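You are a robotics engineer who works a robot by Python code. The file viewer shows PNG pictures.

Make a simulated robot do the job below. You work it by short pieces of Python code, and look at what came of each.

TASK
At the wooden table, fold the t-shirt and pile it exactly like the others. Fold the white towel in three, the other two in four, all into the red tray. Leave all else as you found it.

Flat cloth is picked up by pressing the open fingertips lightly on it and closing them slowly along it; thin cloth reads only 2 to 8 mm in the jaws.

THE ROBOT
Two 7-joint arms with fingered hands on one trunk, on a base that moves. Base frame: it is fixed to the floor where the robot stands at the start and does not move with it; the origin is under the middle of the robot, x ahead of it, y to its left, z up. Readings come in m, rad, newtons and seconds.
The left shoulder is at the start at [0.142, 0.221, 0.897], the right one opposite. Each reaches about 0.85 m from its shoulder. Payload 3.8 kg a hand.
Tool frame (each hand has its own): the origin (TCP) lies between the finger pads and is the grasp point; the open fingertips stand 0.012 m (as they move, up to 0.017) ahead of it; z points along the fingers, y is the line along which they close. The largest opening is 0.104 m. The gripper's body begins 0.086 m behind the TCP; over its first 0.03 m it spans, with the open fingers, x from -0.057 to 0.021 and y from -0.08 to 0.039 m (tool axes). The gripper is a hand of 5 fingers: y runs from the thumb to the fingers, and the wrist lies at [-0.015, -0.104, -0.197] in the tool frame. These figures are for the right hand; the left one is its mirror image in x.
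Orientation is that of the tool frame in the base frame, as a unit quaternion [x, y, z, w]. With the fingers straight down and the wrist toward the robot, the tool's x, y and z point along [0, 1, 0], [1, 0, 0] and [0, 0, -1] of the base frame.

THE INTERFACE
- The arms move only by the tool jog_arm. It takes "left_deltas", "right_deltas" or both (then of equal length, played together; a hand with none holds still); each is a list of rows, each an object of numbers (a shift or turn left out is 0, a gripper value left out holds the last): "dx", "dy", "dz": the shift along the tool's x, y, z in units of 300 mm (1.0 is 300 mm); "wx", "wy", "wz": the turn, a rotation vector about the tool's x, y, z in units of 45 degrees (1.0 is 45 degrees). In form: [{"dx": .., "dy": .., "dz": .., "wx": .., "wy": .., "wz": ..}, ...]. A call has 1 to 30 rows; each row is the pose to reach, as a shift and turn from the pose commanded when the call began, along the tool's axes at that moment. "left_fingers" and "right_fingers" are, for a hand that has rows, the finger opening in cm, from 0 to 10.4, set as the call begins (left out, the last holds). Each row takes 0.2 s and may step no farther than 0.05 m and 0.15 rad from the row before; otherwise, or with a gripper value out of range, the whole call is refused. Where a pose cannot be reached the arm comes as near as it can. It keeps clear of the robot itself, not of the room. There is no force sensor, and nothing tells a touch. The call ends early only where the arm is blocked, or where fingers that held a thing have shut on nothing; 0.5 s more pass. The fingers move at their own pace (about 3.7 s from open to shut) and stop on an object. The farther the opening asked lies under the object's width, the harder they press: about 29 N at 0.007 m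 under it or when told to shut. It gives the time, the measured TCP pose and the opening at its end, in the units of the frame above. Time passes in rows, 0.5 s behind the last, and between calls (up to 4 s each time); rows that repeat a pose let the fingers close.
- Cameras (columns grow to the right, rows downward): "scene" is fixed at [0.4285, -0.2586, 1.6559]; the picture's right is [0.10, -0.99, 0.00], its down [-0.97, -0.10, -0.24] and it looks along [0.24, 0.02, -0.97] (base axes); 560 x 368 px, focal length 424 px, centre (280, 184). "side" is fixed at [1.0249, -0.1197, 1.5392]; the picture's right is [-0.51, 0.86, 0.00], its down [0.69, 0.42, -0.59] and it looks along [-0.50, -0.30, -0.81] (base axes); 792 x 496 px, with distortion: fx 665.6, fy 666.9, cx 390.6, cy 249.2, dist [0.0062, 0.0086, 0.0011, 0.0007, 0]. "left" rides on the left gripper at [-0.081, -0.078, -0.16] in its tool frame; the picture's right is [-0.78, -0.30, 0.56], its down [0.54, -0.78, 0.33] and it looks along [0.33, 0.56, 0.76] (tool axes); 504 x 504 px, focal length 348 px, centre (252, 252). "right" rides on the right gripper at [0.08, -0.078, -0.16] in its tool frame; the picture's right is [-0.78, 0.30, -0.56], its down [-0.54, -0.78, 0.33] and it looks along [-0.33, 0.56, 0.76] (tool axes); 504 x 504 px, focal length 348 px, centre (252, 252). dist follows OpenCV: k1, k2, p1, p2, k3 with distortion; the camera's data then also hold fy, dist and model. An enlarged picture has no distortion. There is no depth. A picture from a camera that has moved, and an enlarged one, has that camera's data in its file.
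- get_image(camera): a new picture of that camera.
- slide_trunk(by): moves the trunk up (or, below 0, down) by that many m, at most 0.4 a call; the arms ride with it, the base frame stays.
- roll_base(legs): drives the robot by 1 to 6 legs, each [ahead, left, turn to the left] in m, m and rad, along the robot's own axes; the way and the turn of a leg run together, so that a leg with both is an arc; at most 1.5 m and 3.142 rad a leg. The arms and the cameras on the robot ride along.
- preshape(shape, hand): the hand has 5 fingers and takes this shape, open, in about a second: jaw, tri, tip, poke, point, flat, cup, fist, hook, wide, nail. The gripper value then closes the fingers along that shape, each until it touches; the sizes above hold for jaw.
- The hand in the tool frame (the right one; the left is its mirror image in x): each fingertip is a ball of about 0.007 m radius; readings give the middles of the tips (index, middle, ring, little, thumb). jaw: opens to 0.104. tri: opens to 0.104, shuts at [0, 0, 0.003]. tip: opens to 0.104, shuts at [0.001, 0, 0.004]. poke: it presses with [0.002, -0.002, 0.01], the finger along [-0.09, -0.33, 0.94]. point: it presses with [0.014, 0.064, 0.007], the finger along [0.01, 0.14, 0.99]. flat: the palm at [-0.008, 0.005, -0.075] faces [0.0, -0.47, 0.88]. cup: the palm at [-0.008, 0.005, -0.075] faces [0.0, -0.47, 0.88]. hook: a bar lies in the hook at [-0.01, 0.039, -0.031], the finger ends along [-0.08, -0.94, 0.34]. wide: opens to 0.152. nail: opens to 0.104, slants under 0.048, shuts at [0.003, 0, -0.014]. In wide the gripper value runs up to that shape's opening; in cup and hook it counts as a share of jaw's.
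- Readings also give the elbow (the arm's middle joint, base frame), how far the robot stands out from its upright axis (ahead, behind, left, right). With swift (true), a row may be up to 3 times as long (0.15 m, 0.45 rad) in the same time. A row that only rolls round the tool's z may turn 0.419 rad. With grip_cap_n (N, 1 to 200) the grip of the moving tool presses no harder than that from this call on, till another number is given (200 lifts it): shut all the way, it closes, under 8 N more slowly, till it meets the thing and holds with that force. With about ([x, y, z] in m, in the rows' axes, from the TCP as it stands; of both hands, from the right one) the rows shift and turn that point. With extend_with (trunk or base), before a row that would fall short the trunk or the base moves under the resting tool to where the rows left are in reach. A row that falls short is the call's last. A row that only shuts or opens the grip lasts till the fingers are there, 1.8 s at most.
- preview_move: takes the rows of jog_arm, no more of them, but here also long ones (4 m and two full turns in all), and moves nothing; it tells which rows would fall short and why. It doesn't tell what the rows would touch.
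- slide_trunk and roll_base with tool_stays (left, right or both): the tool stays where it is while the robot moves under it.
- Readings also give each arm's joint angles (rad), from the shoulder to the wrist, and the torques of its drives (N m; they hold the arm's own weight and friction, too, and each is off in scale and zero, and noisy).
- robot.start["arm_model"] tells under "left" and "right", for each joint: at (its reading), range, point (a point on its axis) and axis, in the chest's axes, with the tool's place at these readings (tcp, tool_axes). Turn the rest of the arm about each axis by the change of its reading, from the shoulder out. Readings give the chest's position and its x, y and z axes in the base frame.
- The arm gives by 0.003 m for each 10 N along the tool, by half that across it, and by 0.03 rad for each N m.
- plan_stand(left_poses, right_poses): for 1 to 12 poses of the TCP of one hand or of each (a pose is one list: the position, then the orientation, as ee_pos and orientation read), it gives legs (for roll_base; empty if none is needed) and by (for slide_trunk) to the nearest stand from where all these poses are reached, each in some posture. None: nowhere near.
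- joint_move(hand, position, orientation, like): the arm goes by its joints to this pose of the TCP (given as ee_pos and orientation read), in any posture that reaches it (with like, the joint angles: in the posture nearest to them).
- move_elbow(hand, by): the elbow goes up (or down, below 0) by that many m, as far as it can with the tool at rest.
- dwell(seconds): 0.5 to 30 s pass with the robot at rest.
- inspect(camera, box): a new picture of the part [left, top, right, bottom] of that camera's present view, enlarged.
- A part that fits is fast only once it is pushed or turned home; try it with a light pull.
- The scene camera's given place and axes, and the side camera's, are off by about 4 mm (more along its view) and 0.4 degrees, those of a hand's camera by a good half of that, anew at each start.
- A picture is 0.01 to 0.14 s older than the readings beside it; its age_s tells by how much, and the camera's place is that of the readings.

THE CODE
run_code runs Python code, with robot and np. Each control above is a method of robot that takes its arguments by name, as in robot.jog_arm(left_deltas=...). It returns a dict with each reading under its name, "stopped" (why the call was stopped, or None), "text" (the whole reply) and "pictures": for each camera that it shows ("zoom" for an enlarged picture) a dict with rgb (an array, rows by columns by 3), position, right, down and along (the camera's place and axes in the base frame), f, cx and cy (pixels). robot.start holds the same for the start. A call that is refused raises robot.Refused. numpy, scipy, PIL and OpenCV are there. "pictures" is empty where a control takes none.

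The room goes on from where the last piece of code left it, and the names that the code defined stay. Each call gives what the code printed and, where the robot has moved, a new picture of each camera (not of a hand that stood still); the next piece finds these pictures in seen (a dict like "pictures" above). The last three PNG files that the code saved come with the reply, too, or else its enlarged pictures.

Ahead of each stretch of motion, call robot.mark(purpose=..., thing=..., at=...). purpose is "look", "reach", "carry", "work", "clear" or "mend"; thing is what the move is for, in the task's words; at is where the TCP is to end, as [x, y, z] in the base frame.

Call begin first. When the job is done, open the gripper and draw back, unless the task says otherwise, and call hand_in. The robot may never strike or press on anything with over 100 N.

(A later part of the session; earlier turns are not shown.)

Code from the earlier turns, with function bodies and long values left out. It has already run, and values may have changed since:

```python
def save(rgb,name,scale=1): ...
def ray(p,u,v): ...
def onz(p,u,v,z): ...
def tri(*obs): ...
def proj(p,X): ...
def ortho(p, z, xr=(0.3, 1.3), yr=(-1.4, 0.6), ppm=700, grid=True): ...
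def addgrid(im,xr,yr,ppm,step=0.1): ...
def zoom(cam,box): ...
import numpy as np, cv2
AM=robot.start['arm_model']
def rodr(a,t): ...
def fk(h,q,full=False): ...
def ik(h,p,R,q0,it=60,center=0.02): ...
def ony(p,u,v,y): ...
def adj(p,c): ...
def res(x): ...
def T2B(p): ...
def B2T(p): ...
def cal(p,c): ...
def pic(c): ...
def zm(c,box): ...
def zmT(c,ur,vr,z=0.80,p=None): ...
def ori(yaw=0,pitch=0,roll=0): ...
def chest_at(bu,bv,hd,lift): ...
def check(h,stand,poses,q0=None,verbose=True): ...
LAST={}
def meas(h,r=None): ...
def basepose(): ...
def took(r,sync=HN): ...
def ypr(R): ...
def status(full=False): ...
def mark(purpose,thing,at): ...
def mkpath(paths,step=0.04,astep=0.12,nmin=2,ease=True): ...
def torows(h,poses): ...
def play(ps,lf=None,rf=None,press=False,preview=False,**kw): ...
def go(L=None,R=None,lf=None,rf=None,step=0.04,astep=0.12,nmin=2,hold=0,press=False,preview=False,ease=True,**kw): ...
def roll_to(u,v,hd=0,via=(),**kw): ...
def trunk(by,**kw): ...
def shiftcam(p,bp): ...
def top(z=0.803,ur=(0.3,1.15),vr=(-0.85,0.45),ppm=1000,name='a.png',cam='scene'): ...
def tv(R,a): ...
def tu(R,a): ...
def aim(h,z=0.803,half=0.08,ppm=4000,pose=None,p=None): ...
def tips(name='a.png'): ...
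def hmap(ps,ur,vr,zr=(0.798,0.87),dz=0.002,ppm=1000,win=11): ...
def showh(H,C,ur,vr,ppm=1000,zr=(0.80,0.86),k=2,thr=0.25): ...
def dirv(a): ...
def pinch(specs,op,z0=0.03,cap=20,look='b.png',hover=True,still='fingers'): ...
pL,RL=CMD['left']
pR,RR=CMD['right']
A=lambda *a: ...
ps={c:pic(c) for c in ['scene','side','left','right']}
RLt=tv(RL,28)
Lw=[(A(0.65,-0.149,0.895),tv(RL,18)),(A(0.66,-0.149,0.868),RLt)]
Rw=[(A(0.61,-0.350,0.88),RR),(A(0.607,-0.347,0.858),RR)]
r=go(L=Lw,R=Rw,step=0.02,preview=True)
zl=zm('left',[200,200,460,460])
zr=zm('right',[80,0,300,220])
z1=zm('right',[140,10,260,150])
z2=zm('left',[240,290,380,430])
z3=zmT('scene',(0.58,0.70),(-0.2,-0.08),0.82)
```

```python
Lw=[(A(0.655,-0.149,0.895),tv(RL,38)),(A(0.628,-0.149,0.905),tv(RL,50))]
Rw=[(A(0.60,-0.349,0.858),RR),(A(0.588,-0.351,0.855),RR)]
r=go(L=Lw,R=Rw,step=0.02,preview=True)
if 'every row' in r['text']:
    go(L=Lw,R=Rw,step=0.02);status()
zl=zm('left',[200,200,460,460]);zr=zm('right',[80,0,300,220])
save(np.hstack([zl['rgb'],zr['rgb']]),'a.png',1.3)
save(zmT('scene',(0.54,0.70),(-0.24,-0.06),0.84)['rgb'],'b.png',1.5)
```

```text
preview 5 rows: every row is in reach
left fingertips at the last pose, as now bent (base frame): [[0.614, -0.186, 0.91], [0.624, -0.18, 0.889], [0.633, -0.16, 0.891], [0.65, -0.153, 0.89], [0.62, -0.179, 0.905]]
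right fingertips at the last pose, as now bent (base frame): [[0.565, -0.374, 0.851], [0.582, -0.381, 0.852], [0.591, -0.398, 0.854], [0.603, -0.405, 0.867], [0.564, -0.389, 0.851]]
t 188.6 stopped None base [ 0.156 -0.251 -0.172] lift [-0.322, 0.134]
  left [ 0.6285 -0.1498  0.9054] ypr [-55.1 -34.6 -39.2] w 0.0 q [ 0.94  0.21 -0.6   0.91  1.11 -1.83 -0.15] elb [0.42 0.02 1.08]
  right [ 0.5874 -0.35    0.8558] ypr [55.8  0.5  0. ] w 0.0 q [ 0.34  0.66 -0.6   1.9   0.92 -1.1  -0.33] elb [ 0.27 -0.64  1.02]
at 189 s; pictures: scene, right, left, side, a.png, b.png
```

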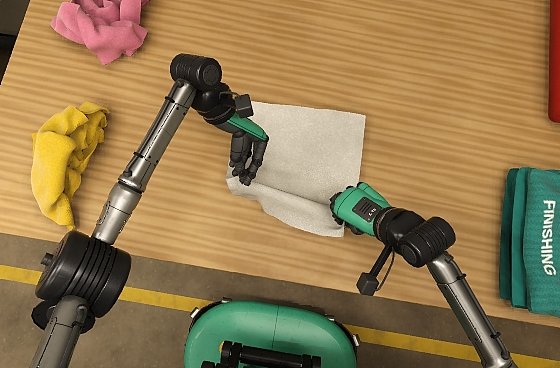

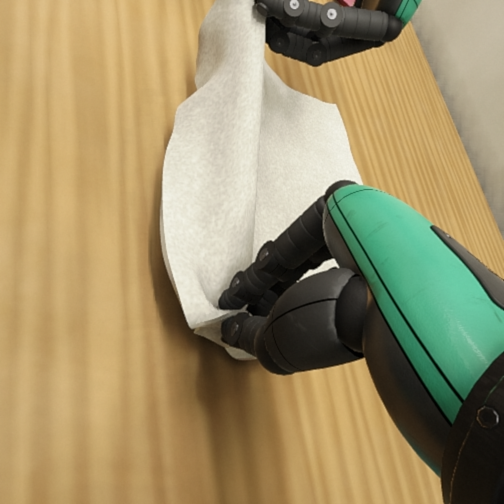

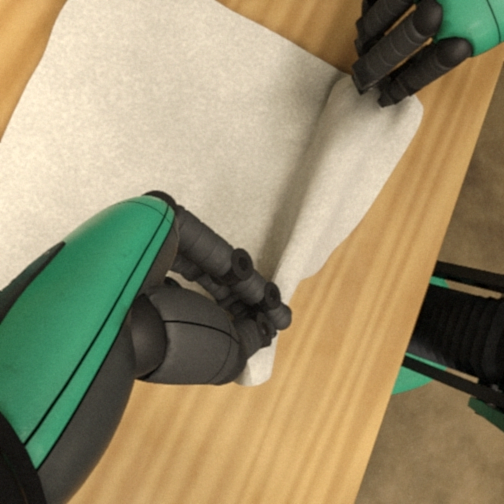

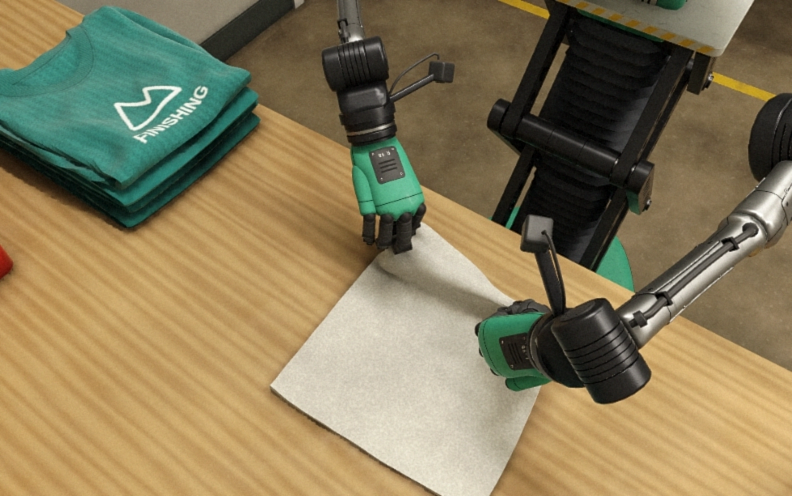

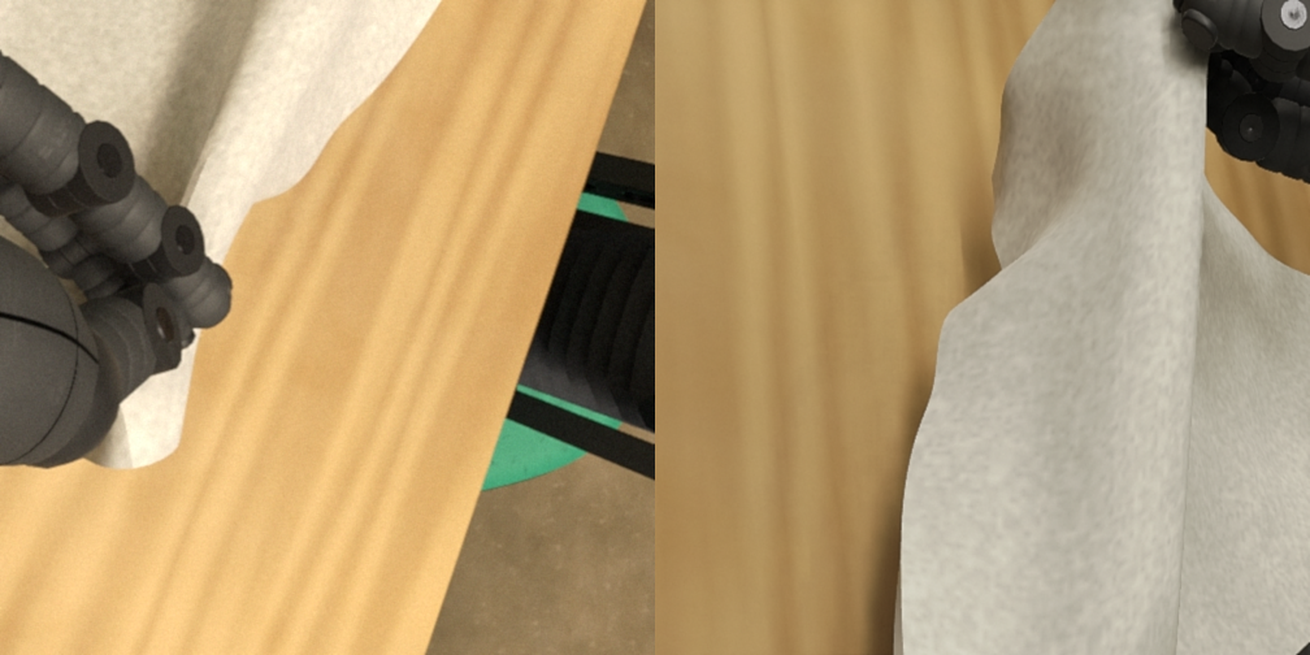

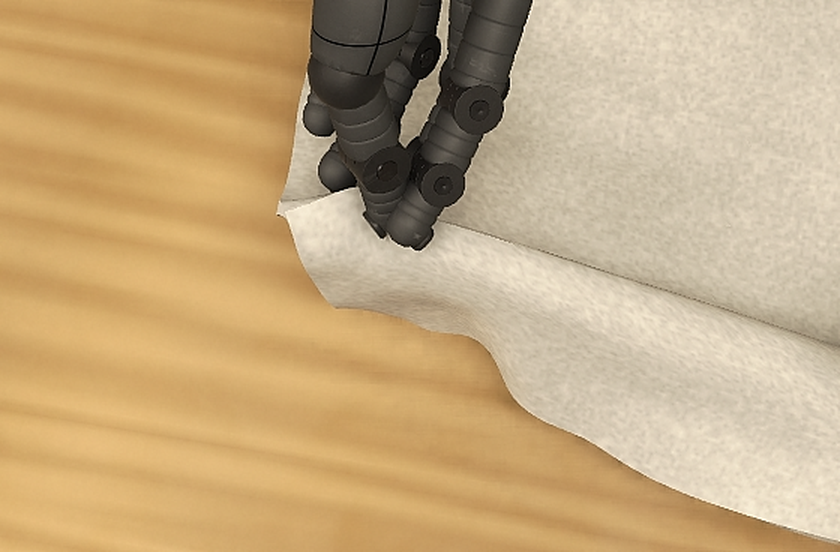

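```python
mark('clear','white towel',[0.72,-0.25,0.89])
go(L=[(A(0.665,-0.152,0.872),tv(RL,25))],R=[(A(0.60,-0.349,0.84),RR)],step=0.02)
go(L=[(A(0.68,-0.14,0.876),tv(RL,10))],R=[(A(0.605,-0.352,0.85),RR)],lf=4.5,rf=4.5,nmin=6,ease=False)
go(L=[(A(0.70,-0.125,0.90),ori(-50)),(A(0.75,-0.115,0.90),ori(-55))],R=[(A(0.63,-0.355,0.89),RR),(A(0.75,-0.36,0.90),ori(55))],step=0.035)
status()
top(0.803,(0.45,0.95),(-0.5,0.0),1800,'b.png')
```

```text
t 194.0 stopped None base [ 0.156 -0.251 -0.172] lift [-0.322, 0.134]
  left [ 0.7499 -0.1157  0.9006] ypr [-55.    0.1   0.2] w 0.0458 q [ 0.8   0.4  -0.56  1.22  1.04 -1.22 -0.66] elb [0.39 0.07 1.07]
  right [ 0.7501 -0.3589  0.9001] ypr [55.3 -0.2  0.2] w 0.0443 q [ 0.83  0.37 -0.63  1.2   1.04 -1.19 -0.61] elb [ 0.39 -0.56  1.07]
at 194 s; pictures: scene, right, left, side, b.png
```

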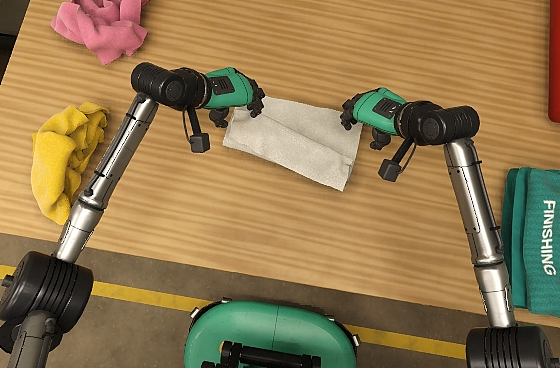

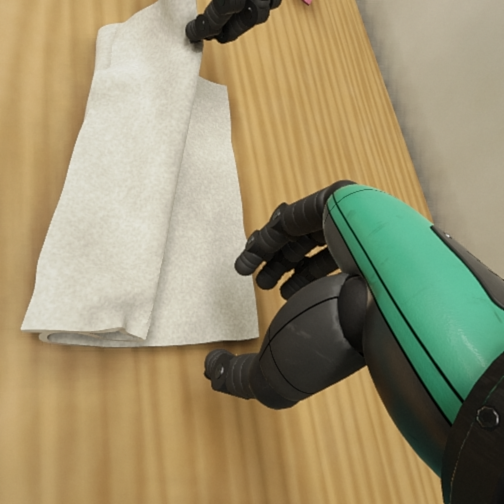

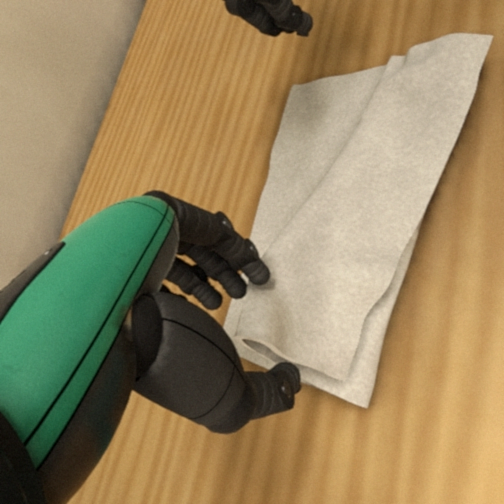

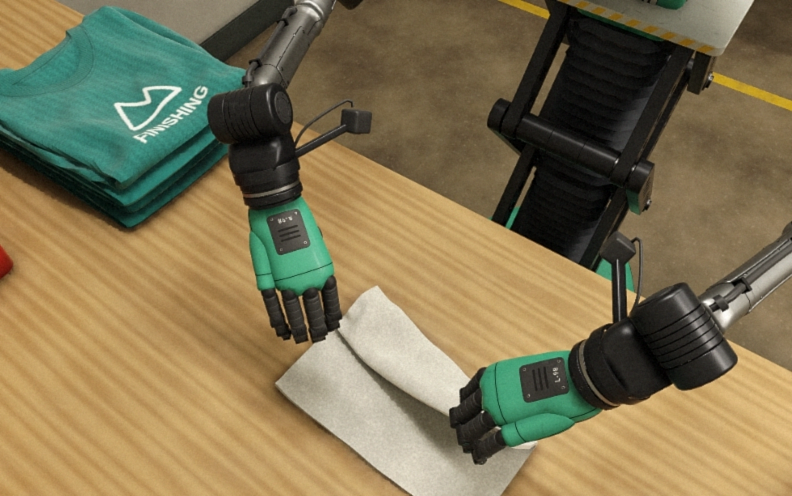

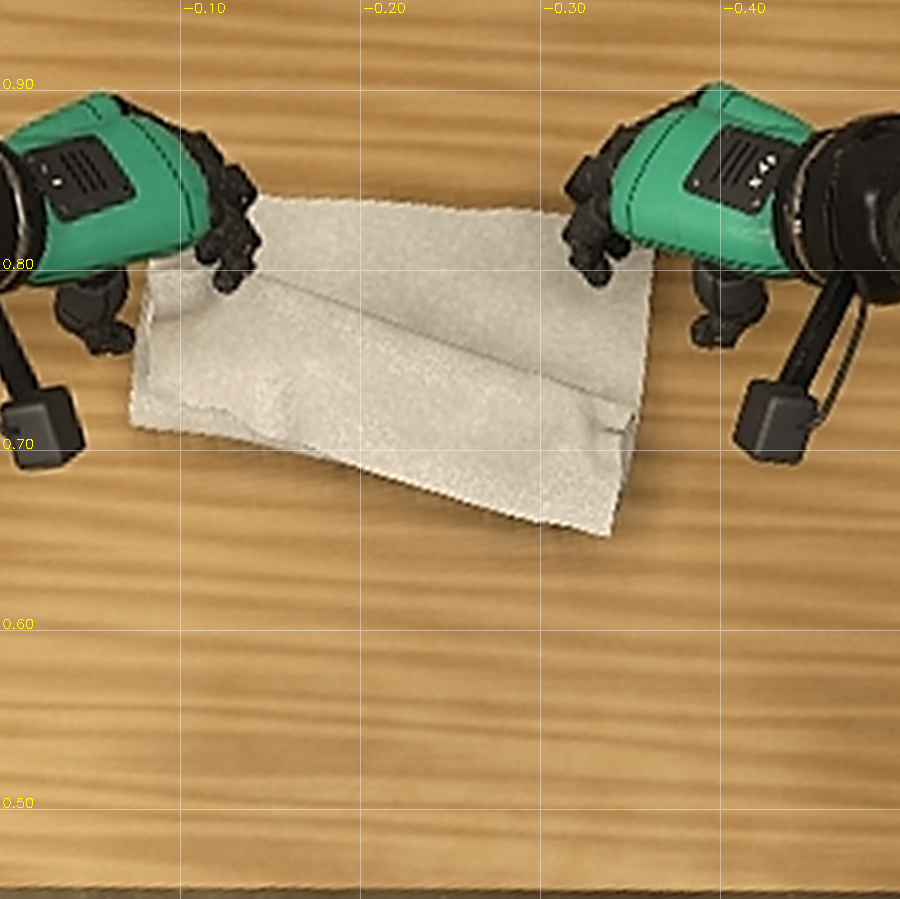

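```python
z1=zm('left',[170,220,380,430]);z2=zm('right',[90,0,290,200]);z3=zmT('side',(0.68,0.84),(-0.22,-0.06),0.85);z4=zmT('scene',(0.68,0.86),(-0.24,-0.04),0.85)
save(np.hstack([z1['rgb'],z2['rgb']]),'a.png',1.3);save(z3['rgb'],'b.png',1.2);save(z4['rgb'],'c.png',1.5)
status(True)
```

```text
t 194.0 stopped None base [ 0.156 -0.251 -0.172] lift [-0.322, 0.134]
  left [ 0.7499 -0.1157  0.9006] ypr [-55.    0.1   0.2] w 0.0458 q [ 0.8   0.4  -0.56  1.22  1.04 -1.22 -0.66] elb [0.39 0.07 1.07]
    tips [[-0.0057, 0.0301, 0.0042], [0.0106, 0.0297, 0.0036], [0.0283, 0.0295, 0.0002], [0.0435, 0.0325, -0.0127], [0.0, -0.0318, 0.0025]] tq [16.49, -0.35, 6.02, 6.04, 0.57, 0.52, 0.3]
  right [ 0.7501 -0.3589  0.9001] ypr [55.3 -0.2  0.2] w 0.0443 q [ 0.83  0.37 -0.63  1.2   1.04 -1.19 -0.61] elb [ 0.39 -0.56  1.07]
    tips [[0.006, 0.0297, 0.0039], [-0.0108, 0.0296, 0.0037], [-0.0269, 0.0297, 0.0009], [-0.0428, 0.0321, -0.0109], [-0.0008, -0.0311, 0.0028]] tq [12.77, 0.84, 3.74, 5.59, 0.31, 0.5, 0.0]
at 195 s; pictures: a.png, b.png, c.png
```

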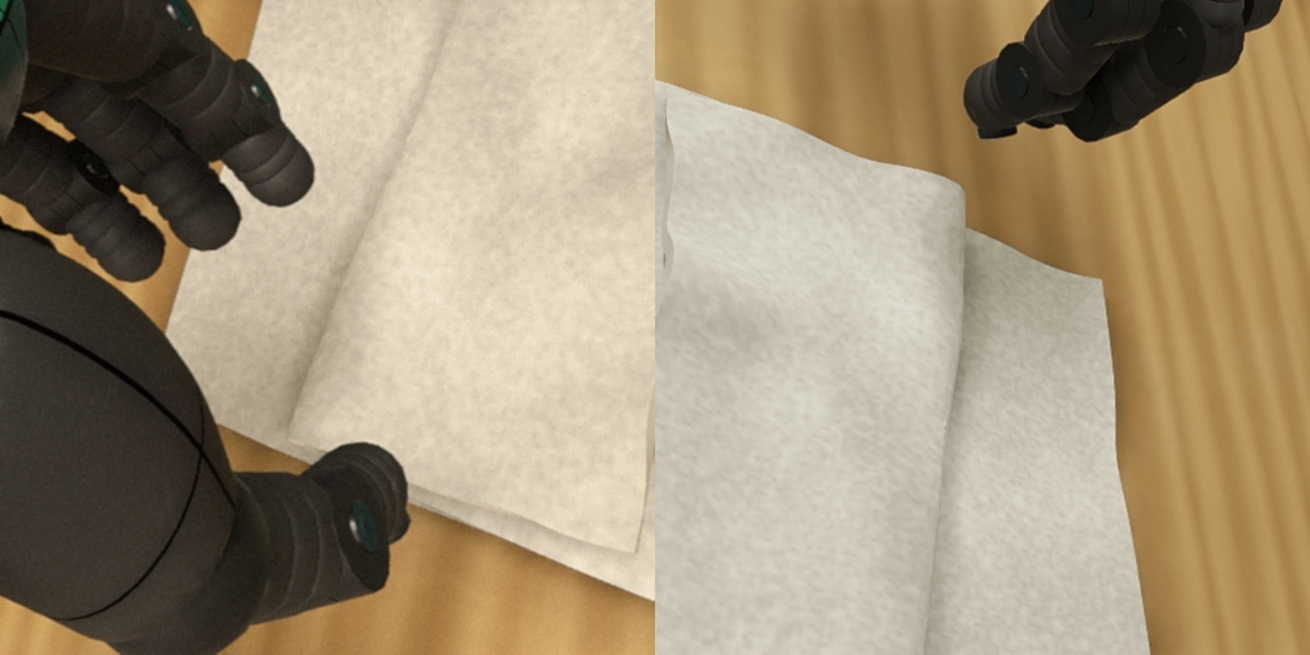

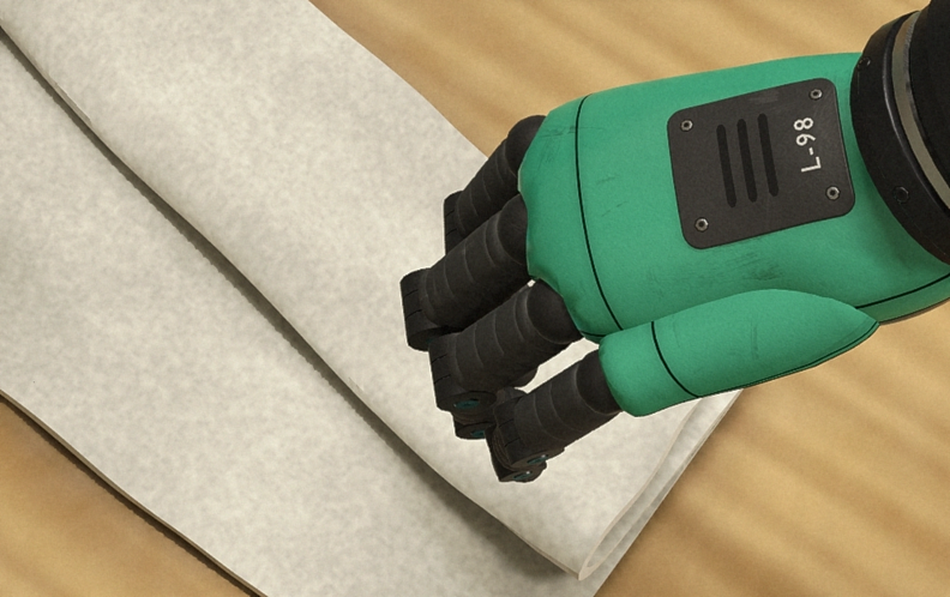

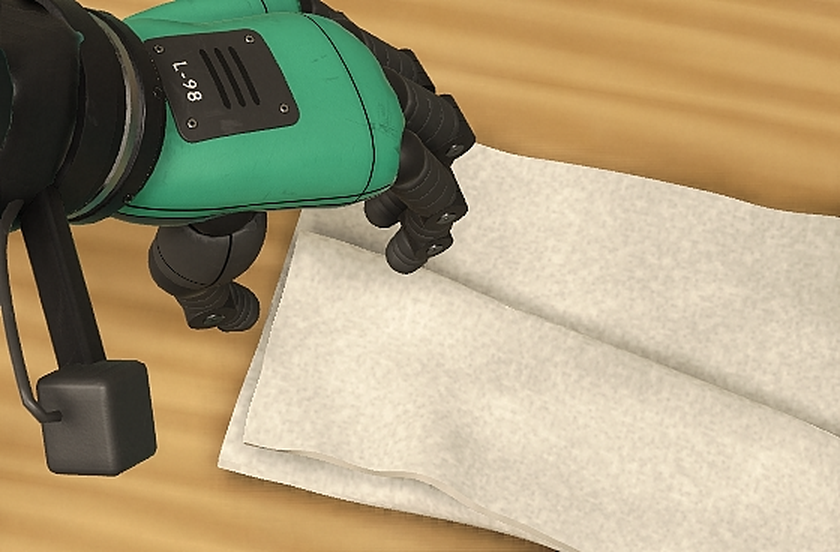

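```python
mark('reach','white towel',[0.82,-0.24,0.87])
roll_to(0.235,-0.245,0)
status()
ur=(0.62,0.90);vr=(-0.42,-0.04)
ims=[ortho(pic(c),0.805,ur,vr,1700) for c in ['left','right','side','scene']]
save(np.vstack([np.hstack(ims[:2]),np.hstack(ims[2:])]),'a.png')
```

```text
t 197.0 stopped None base [ 0.23  -0.246  0.115] lift [-0.322, 0.134]
  left [ 0.8293 -0.1068  0.8996] ypr [-54.8   0.1   0.2] w 0.0454 q [ 0.8   0.4  -0.56  1.22  1.04 -1.21 -0.66] elb [0.46 0.08 1.07]
  right [ 0.8299 -0.3504  0.8996] ypr [55.4 -0.1  0.1] w 0.0443 q [ 0.83  0.38 -0.63  1.21  1.04 -1.19 -0.61] elb [ 0.47 -0.56  1.07]
at 197 s; pictures: scene, right, left, side, a.png
```

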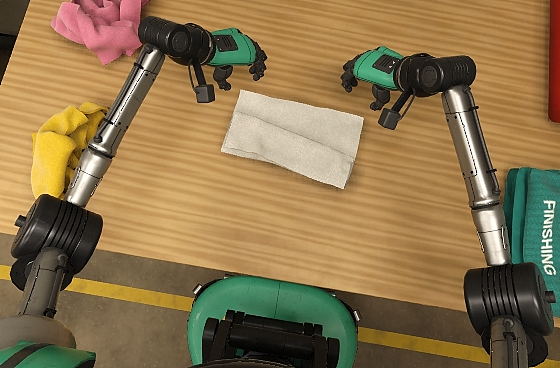

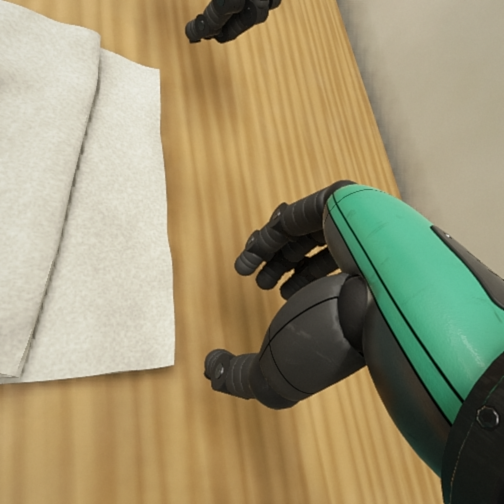

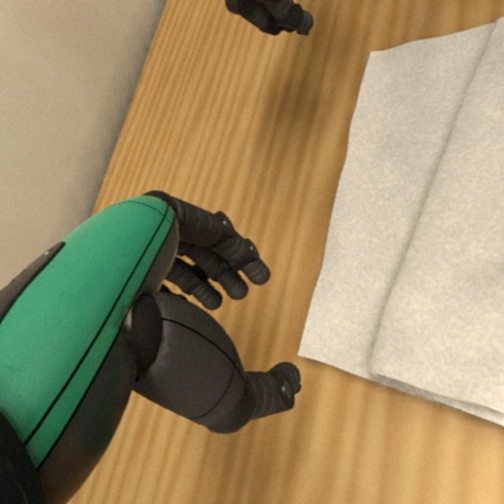

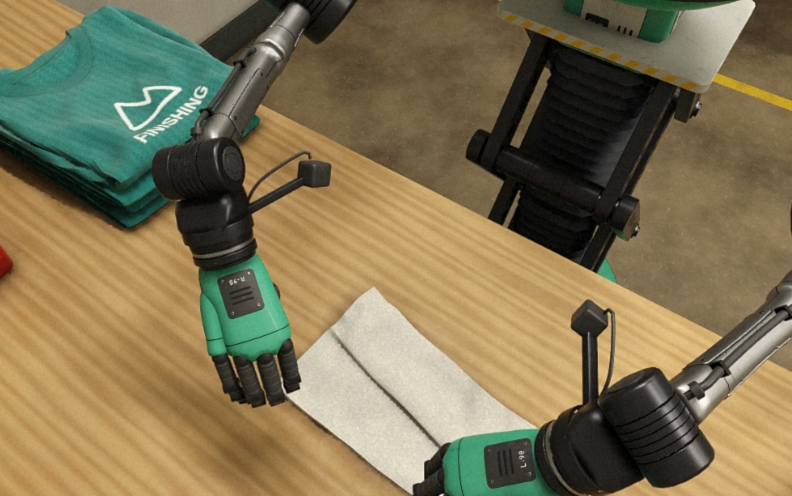

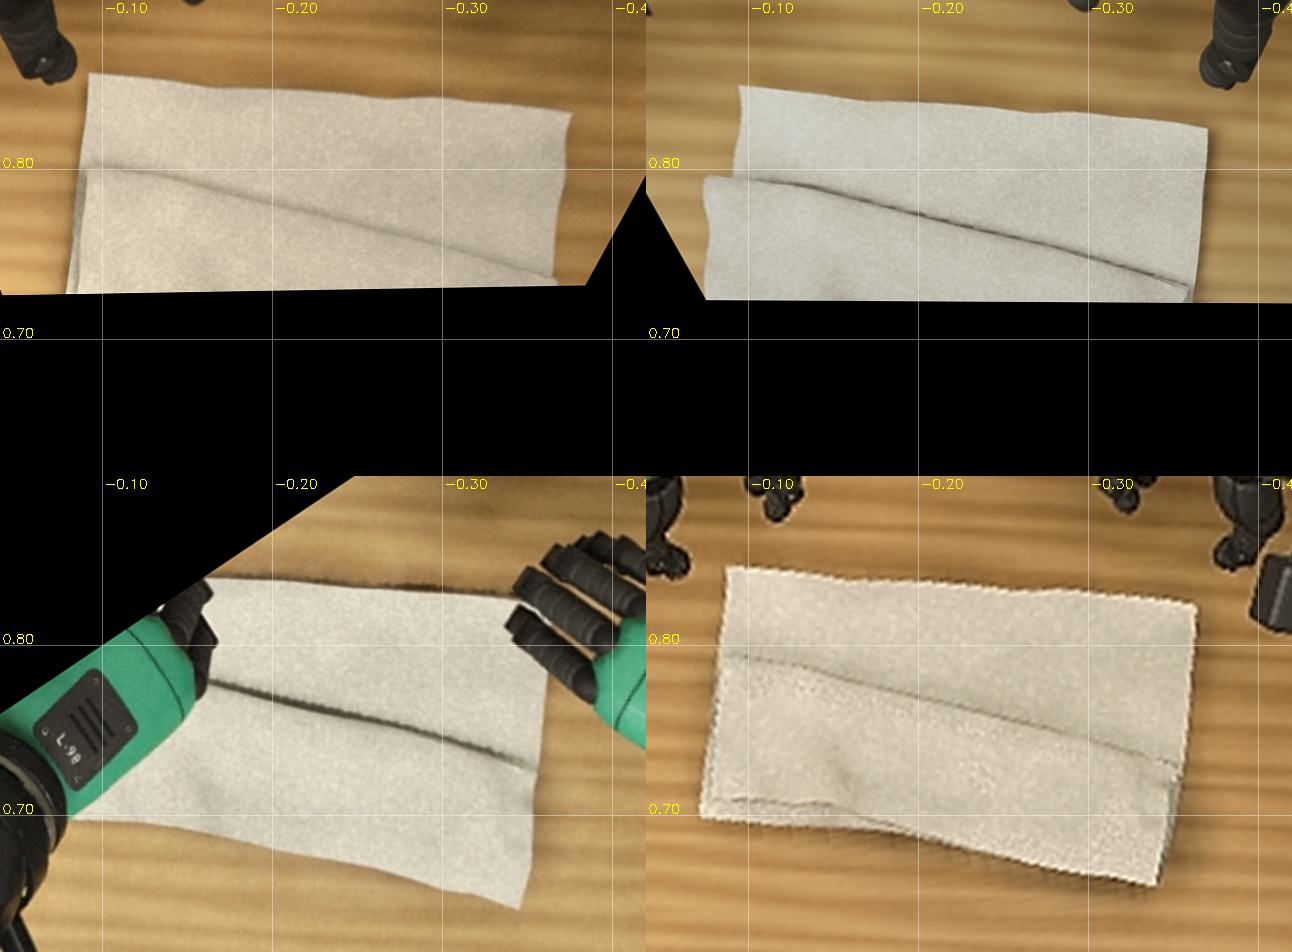

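```python
mark('reach','white towel',[0.82,-0.23,0.815])
trunk(-0.05)
RL=tv(ori(-90,3),-4);RR=tv(ori(83,3),-4)
sp={'left':(A(0.827,-0.137,0.8150),RL),'right':(A(0.806,-0.326,0.8115),RR)}
r=go(L=[(sp['left'][0]+[0,0,0.025],RL),sp['left']],R=[(sp['right'][0]+[0,0,0.025],RR),sp['right']],preview=True)
if 'every row' in r['text']:
    pinch(sp,4.5,z0=0.025)
    status(True);tips('a.png')
```

```text
preview 8 rows: every row is in reach
left fingertips at the last pose, as now bent (base frame): [[0.812, -0.21, 0.811], [0.829, -0.21, 0.812], [0.845, -0.211, 0.817], [0.86, -0.213, 0.83], [0.821, -0.149, 0.809]]
right fingertips at the last pose, as now bent (base frame): [[0.787, -0.336, 0.808], [0.804, -0.339, 0.809], [0.82, -0.342, 0.813], [0.834, -0.343, 0.827], [0.783, -0.397, 0.806]]
  off left [-0.0002 -0.0008  0.0051] 0.006
  off right [-0.0005  0.0005  0.0039] 0.005
  off left [ 0.0007 -0.0007  0.0053] 0.004
  off right [-0.0008 -0.0004  0.0032] 0.005
left w 0.0 tips y [0.0039, 0.0017, 0.0004, 0.0015, -0.0143]
right w 0.0 tips y [-0.0002, 0.0007, -0.0003, 0.0018, -0.015]
t 202.8 stopped None base [ 0.229 -0.246  0.115] lift [-0.272, 0.184]
  left [ 0.8276 -0.158   0.8203] ypr [-90.2   3.    4.2] w 0.0 q [ 0.97  0.2  -0.56  0.84  1.21 -1.37 -1.41] elb [0.51 0.02 1.03]
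    tips [[-0.006, 0.0039, 0.0042], [0.0108, 0.0017, 0.0052], [0.0279, 0.0004, -0.0001], [0.043, 0.0015, -0.0119], [0.0018, -0.0143, 0.0024]] tq [11.73, -2.25, 2.81, 2.38, -0.01, 0.09, 0.09]
  right [ 0.8076 -0.3063  0.8147] ypr [83.3  3.2 -4.1] w 0.0 q [ 0.83  0.26 -0.58  1.09  1.16 -1.28 -1.18] elb [ 0.48 -0.52  1.  ]
    tips [[0.0065, -0.0002, 0.0032], [-0.011, 0.0007, 0.0043], [-0.0269, -0.0003, 0.002], [-0.0415, 0.0018, -0.0121], [-0.0015, -0.015, 0.0029]] tq [9.13, -0.8, 1.79, 3.65, 0.37, 0.21, -0.1]
at 203 s; pictures: scene, right, left, side, b.png, a.png
```

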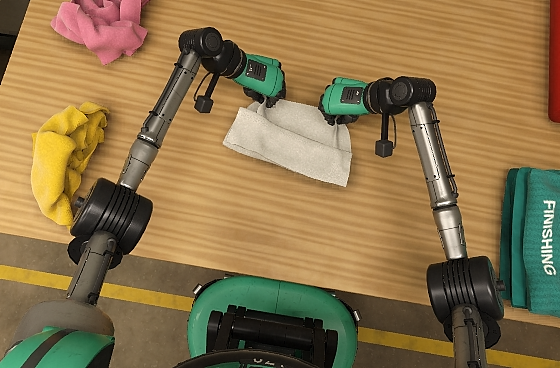

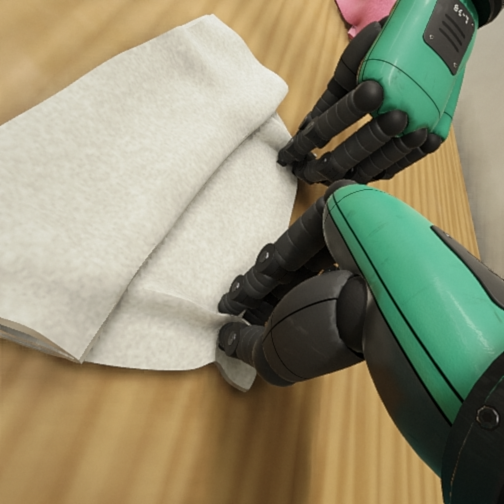

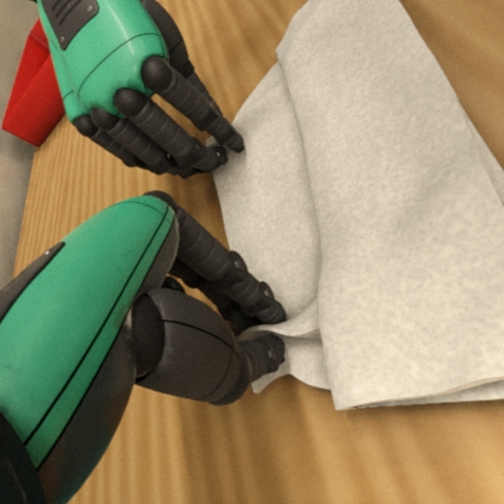

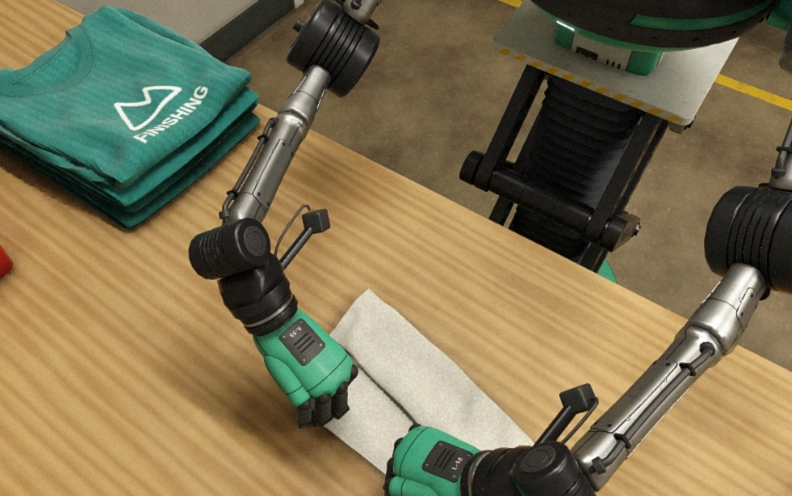

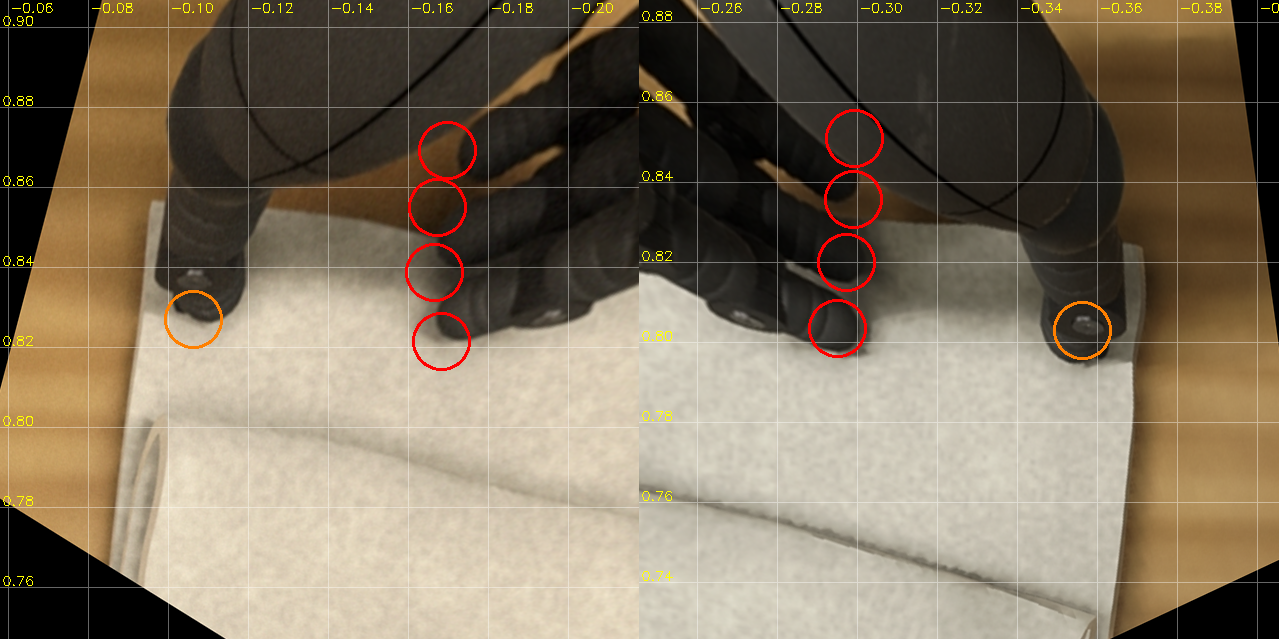

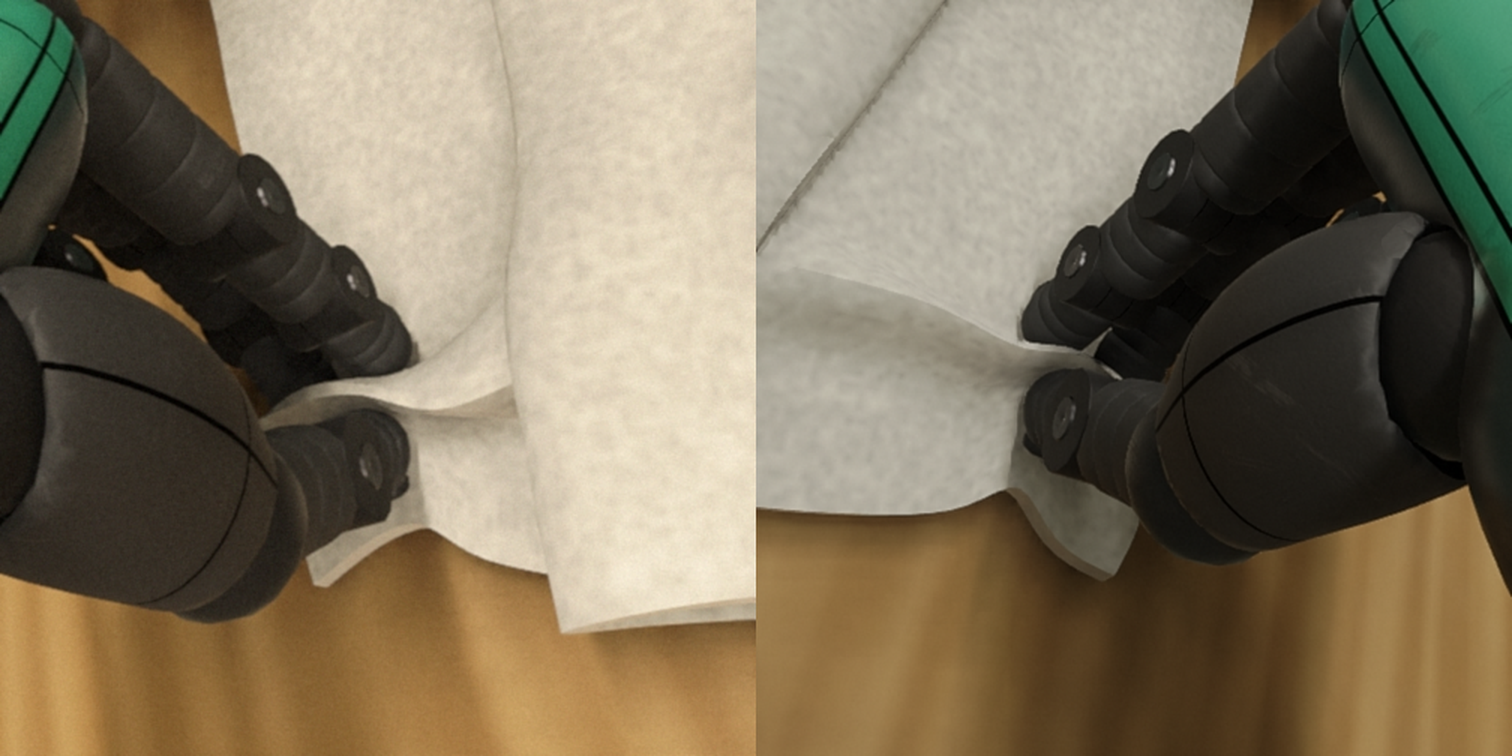

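```python
mark('work','white towel',[0.81,-0.235,1.12])
RL=tv(ori(-86,0),-8);RR=tv(ori(86,0),-8)
Lw=[(A(0.822,-0.158,0.86),RL),(A(0.80,-0.159,1.0),RL),(A(0.81,-0.160,1.125),RL)]
Rw=[(A(0.808,-0.307,0.855),RR),(A(0.80,-0.309,0.995),RR),(A(0.81,-0.310,1.12),RR)]
r=go(L=Lw,R=Rw,step=0.035,preview=True)
if 'every row' in r['text']:
    go(L=Lw,R=Rw,step=0.035);status()
save(zm('scene',[180,0,440,170])['rgb'],'a.png',2)
```

```text
preview 11 rows: every row is in reach
left fingertips at the last pose, as now bent (base frame): [[0.796, -0.205, 1.119], [0.812, -0.204, 1.12], [0.829, -0.202, 1.128], [0.843, -0.203, 1.142], [0.804, -0.188, 1.121]]
right fingertips at the last pose, as now bent (base frame): [[0.788, -0.351, 1.115], [0.805, -0.352, 1.117], [0.82, -0.355, 1.122], [0.834, -0.355, 1.137], [0.794, -0.366, 1.116]]
t 205.6 stopped None base [ 0.229 -0.246  0.115] lift [-0.272, 0.184]
  left [ 0.8109 -0.1604  1.1239] ypr [-86.3   0.5   7.7] w 0.0 q [ 1.31  0.27 -0.48  1.25  1.24 -1.78 -0.86] elb [0.55 0.04 1.12]
  right [ 0.8111 -0.31    1.119 ] ypr [85.9  0.8 -7.6] w 0.0 q [ 1.3   0.26 -0.5   1.27  1.24 -1.75 -0.83] elb [ 0.55 -0.52  1.12]
at 206 s; pictures: scene, right, left, side, a.png
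```

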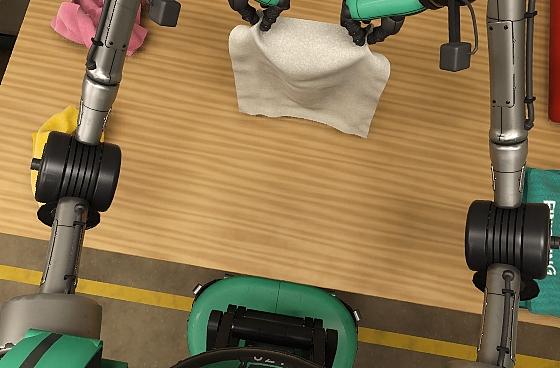

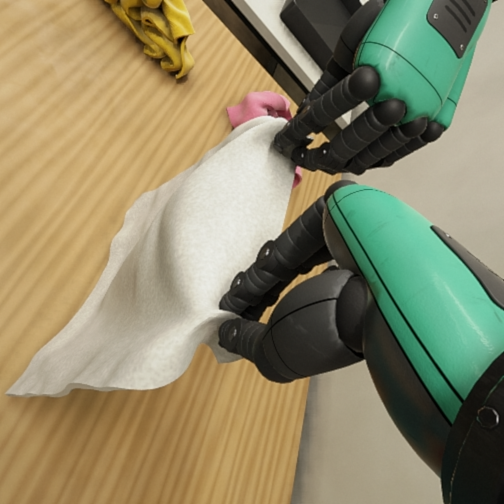

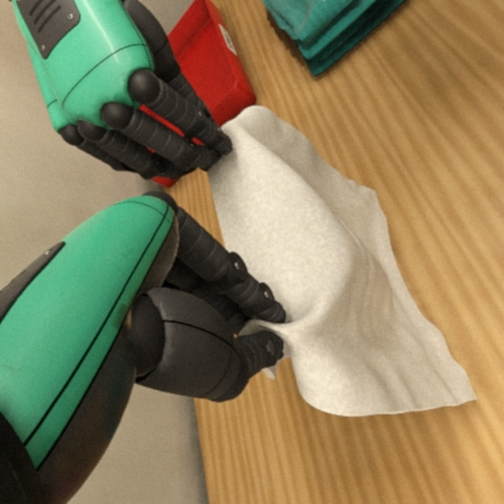

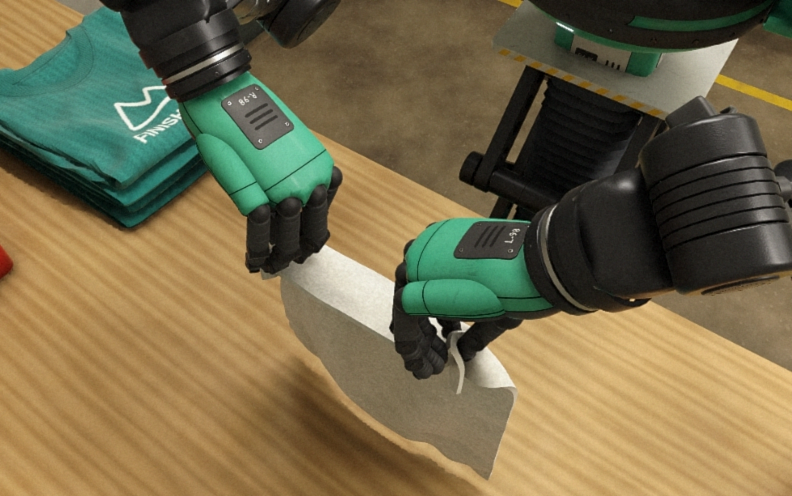

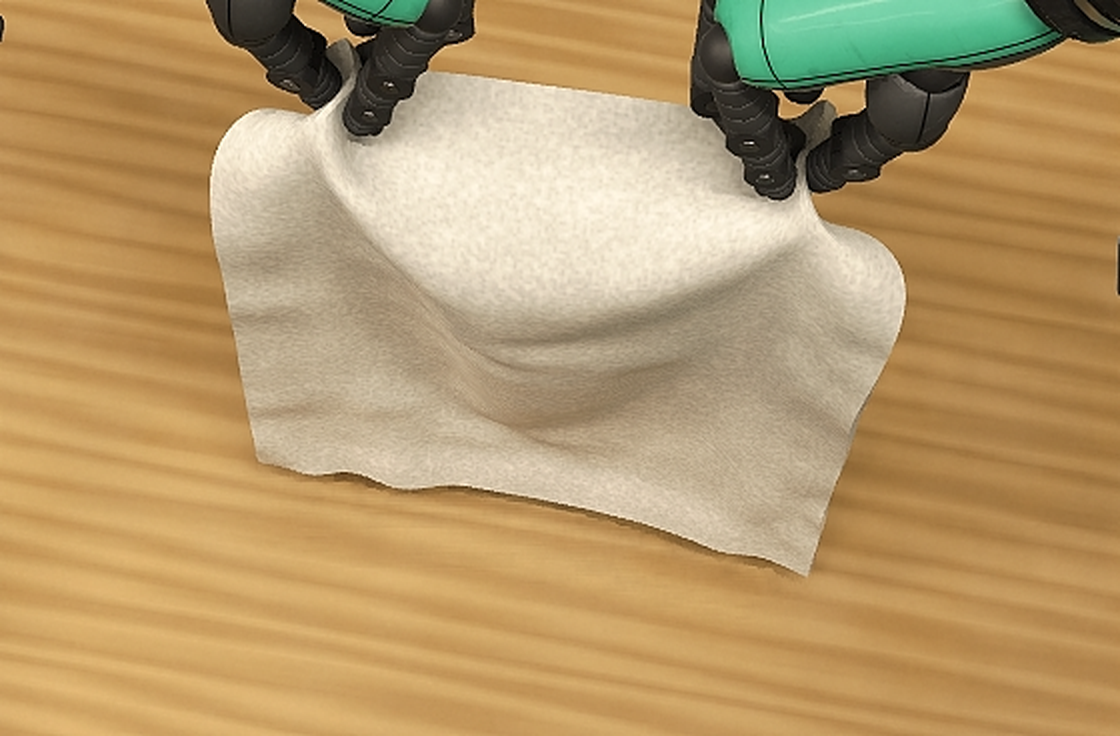

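```python
ps={c:pic(c) for c in ['scene','side','left','right']}
print('BL',tri((ps['scene'],240,113),(ps['left'],477,400),(ps['side'],489,480)))
print('BR',tri((ps['scene'],367,138),(ps['right'],6,393)))
print('BR',tri((ps['left'],375,191),(ps['right'],6,393)))
print('BL',tri((ps['left'],477,400),(ps['right'],127,212)))
save(zm('side',[250,230,560,496])['rgb'],'a.png',1.5)
```

```text
BL (array([ 0.7888, -0.1   ,  0.8255]), [0.0049, 0.0065, 0.002])
BR (array([ 0.7688, -0.3716,  0.83  ]), [0.0, 0.0])
BR (array([ 0.7707, -0.3718,  0.8411]), [0.0034, 0.0034])
BL (array([ 0.7965, -0.1021,  0.7908]), [0.0055, 0.0055])
at 209 s; pictures: a.png
```

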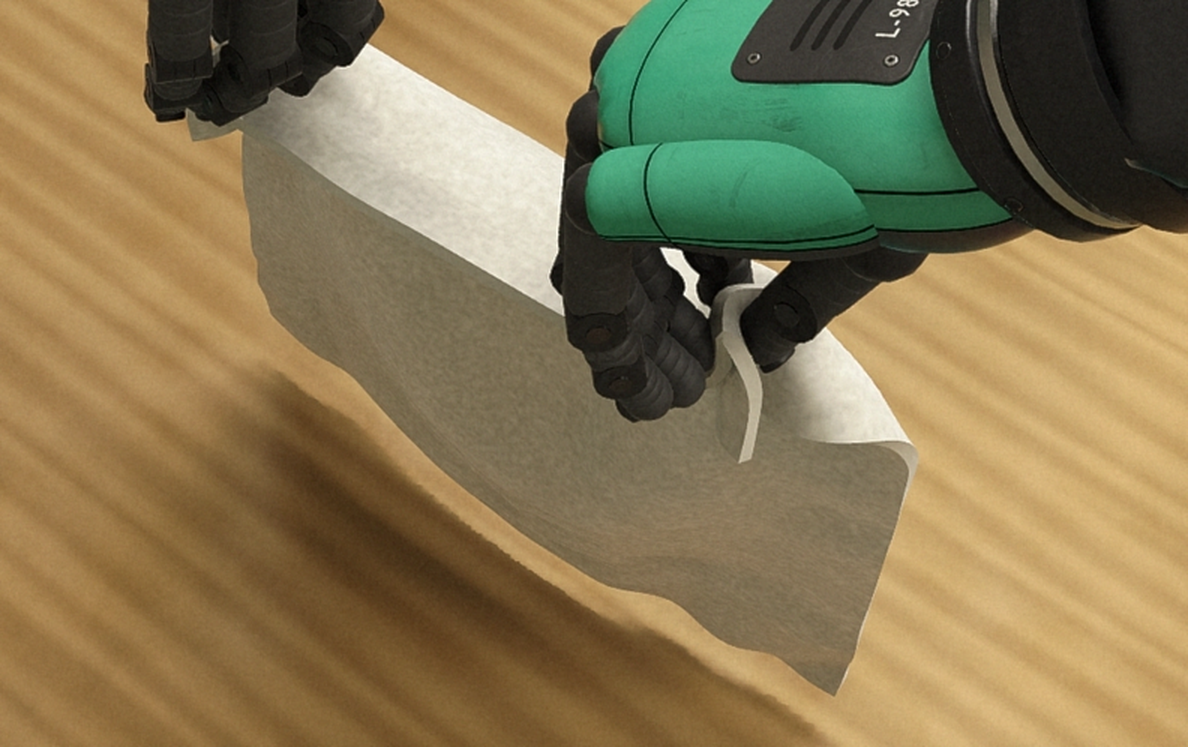

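```python
mark('work','white towel',[0.66,-0.235,0.90])
RLb=tv(ori(-86,0),-4);RRb=tv(ori(86,0),-4)
pts=[(0.85,1.118),(0.843,1.085),(0.80,1.035),(0.725,0.96),(0.66,0.90)]
Lw=[(A(u,-0.160,z+0.005),RL if i<2 else RLb) for i,(u,z) in enumerate(pts)]
Rw=[(A(u+0.003,-0.310,z),RR if i<2 else RRb) for i,(u,z) in enumerate(pts)]
r=go(L=Lw,R=Rw,step=0.025,preview=True)
if 'every row' in r['text']:
    go(L=Lw,R=Rw,step=0.025);status()
top(0.803,(0.45,0.95),(-0.5,0.0),1800,'b.png')
```

```text
preview 15 rows: every row is in reach
left fingertips at the last pose, as now bent (base frame): [[0.646, -0.197, 0.9], [0.665, -0.196, 0.9], [0.68, -0.194, 0.906], [0.694, -0.196, 0.92], [0.654, -0.183, 0.902]]
right fingertips at the last pose, as now bent (base frame): [[0.641, -0.343, 0.895], [0.654, -0.345, 0.895], [0.673, -0.348, 0.901], [0.687, -0.348, 0.915], [0.646, -0.358, 0.897]]
t 212.9 stopped None base [ 0.229 -0.246  0.115] lift [-0.272, 0.184]
  left [ 0.6603 -0.1605  0.9048] ypr [-85.7   0.5   4.2] w 0.0 q [ 0.53  0.55 -0.48  1.96  1.18 -1.51 -0.76] elb [0.4  0.12 0.98]
  right [ 0.6633 -0.3108  0.9   ] ypr [86.1  0.  -3.9] w 0.0 q [ 0.6   0.59 -0.59  1.94  1.2  -1.44 -0.71] elb [ 0.42 -0.61  0.99]
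at 213 s; pictures: scene, right, left, side, b.png
```

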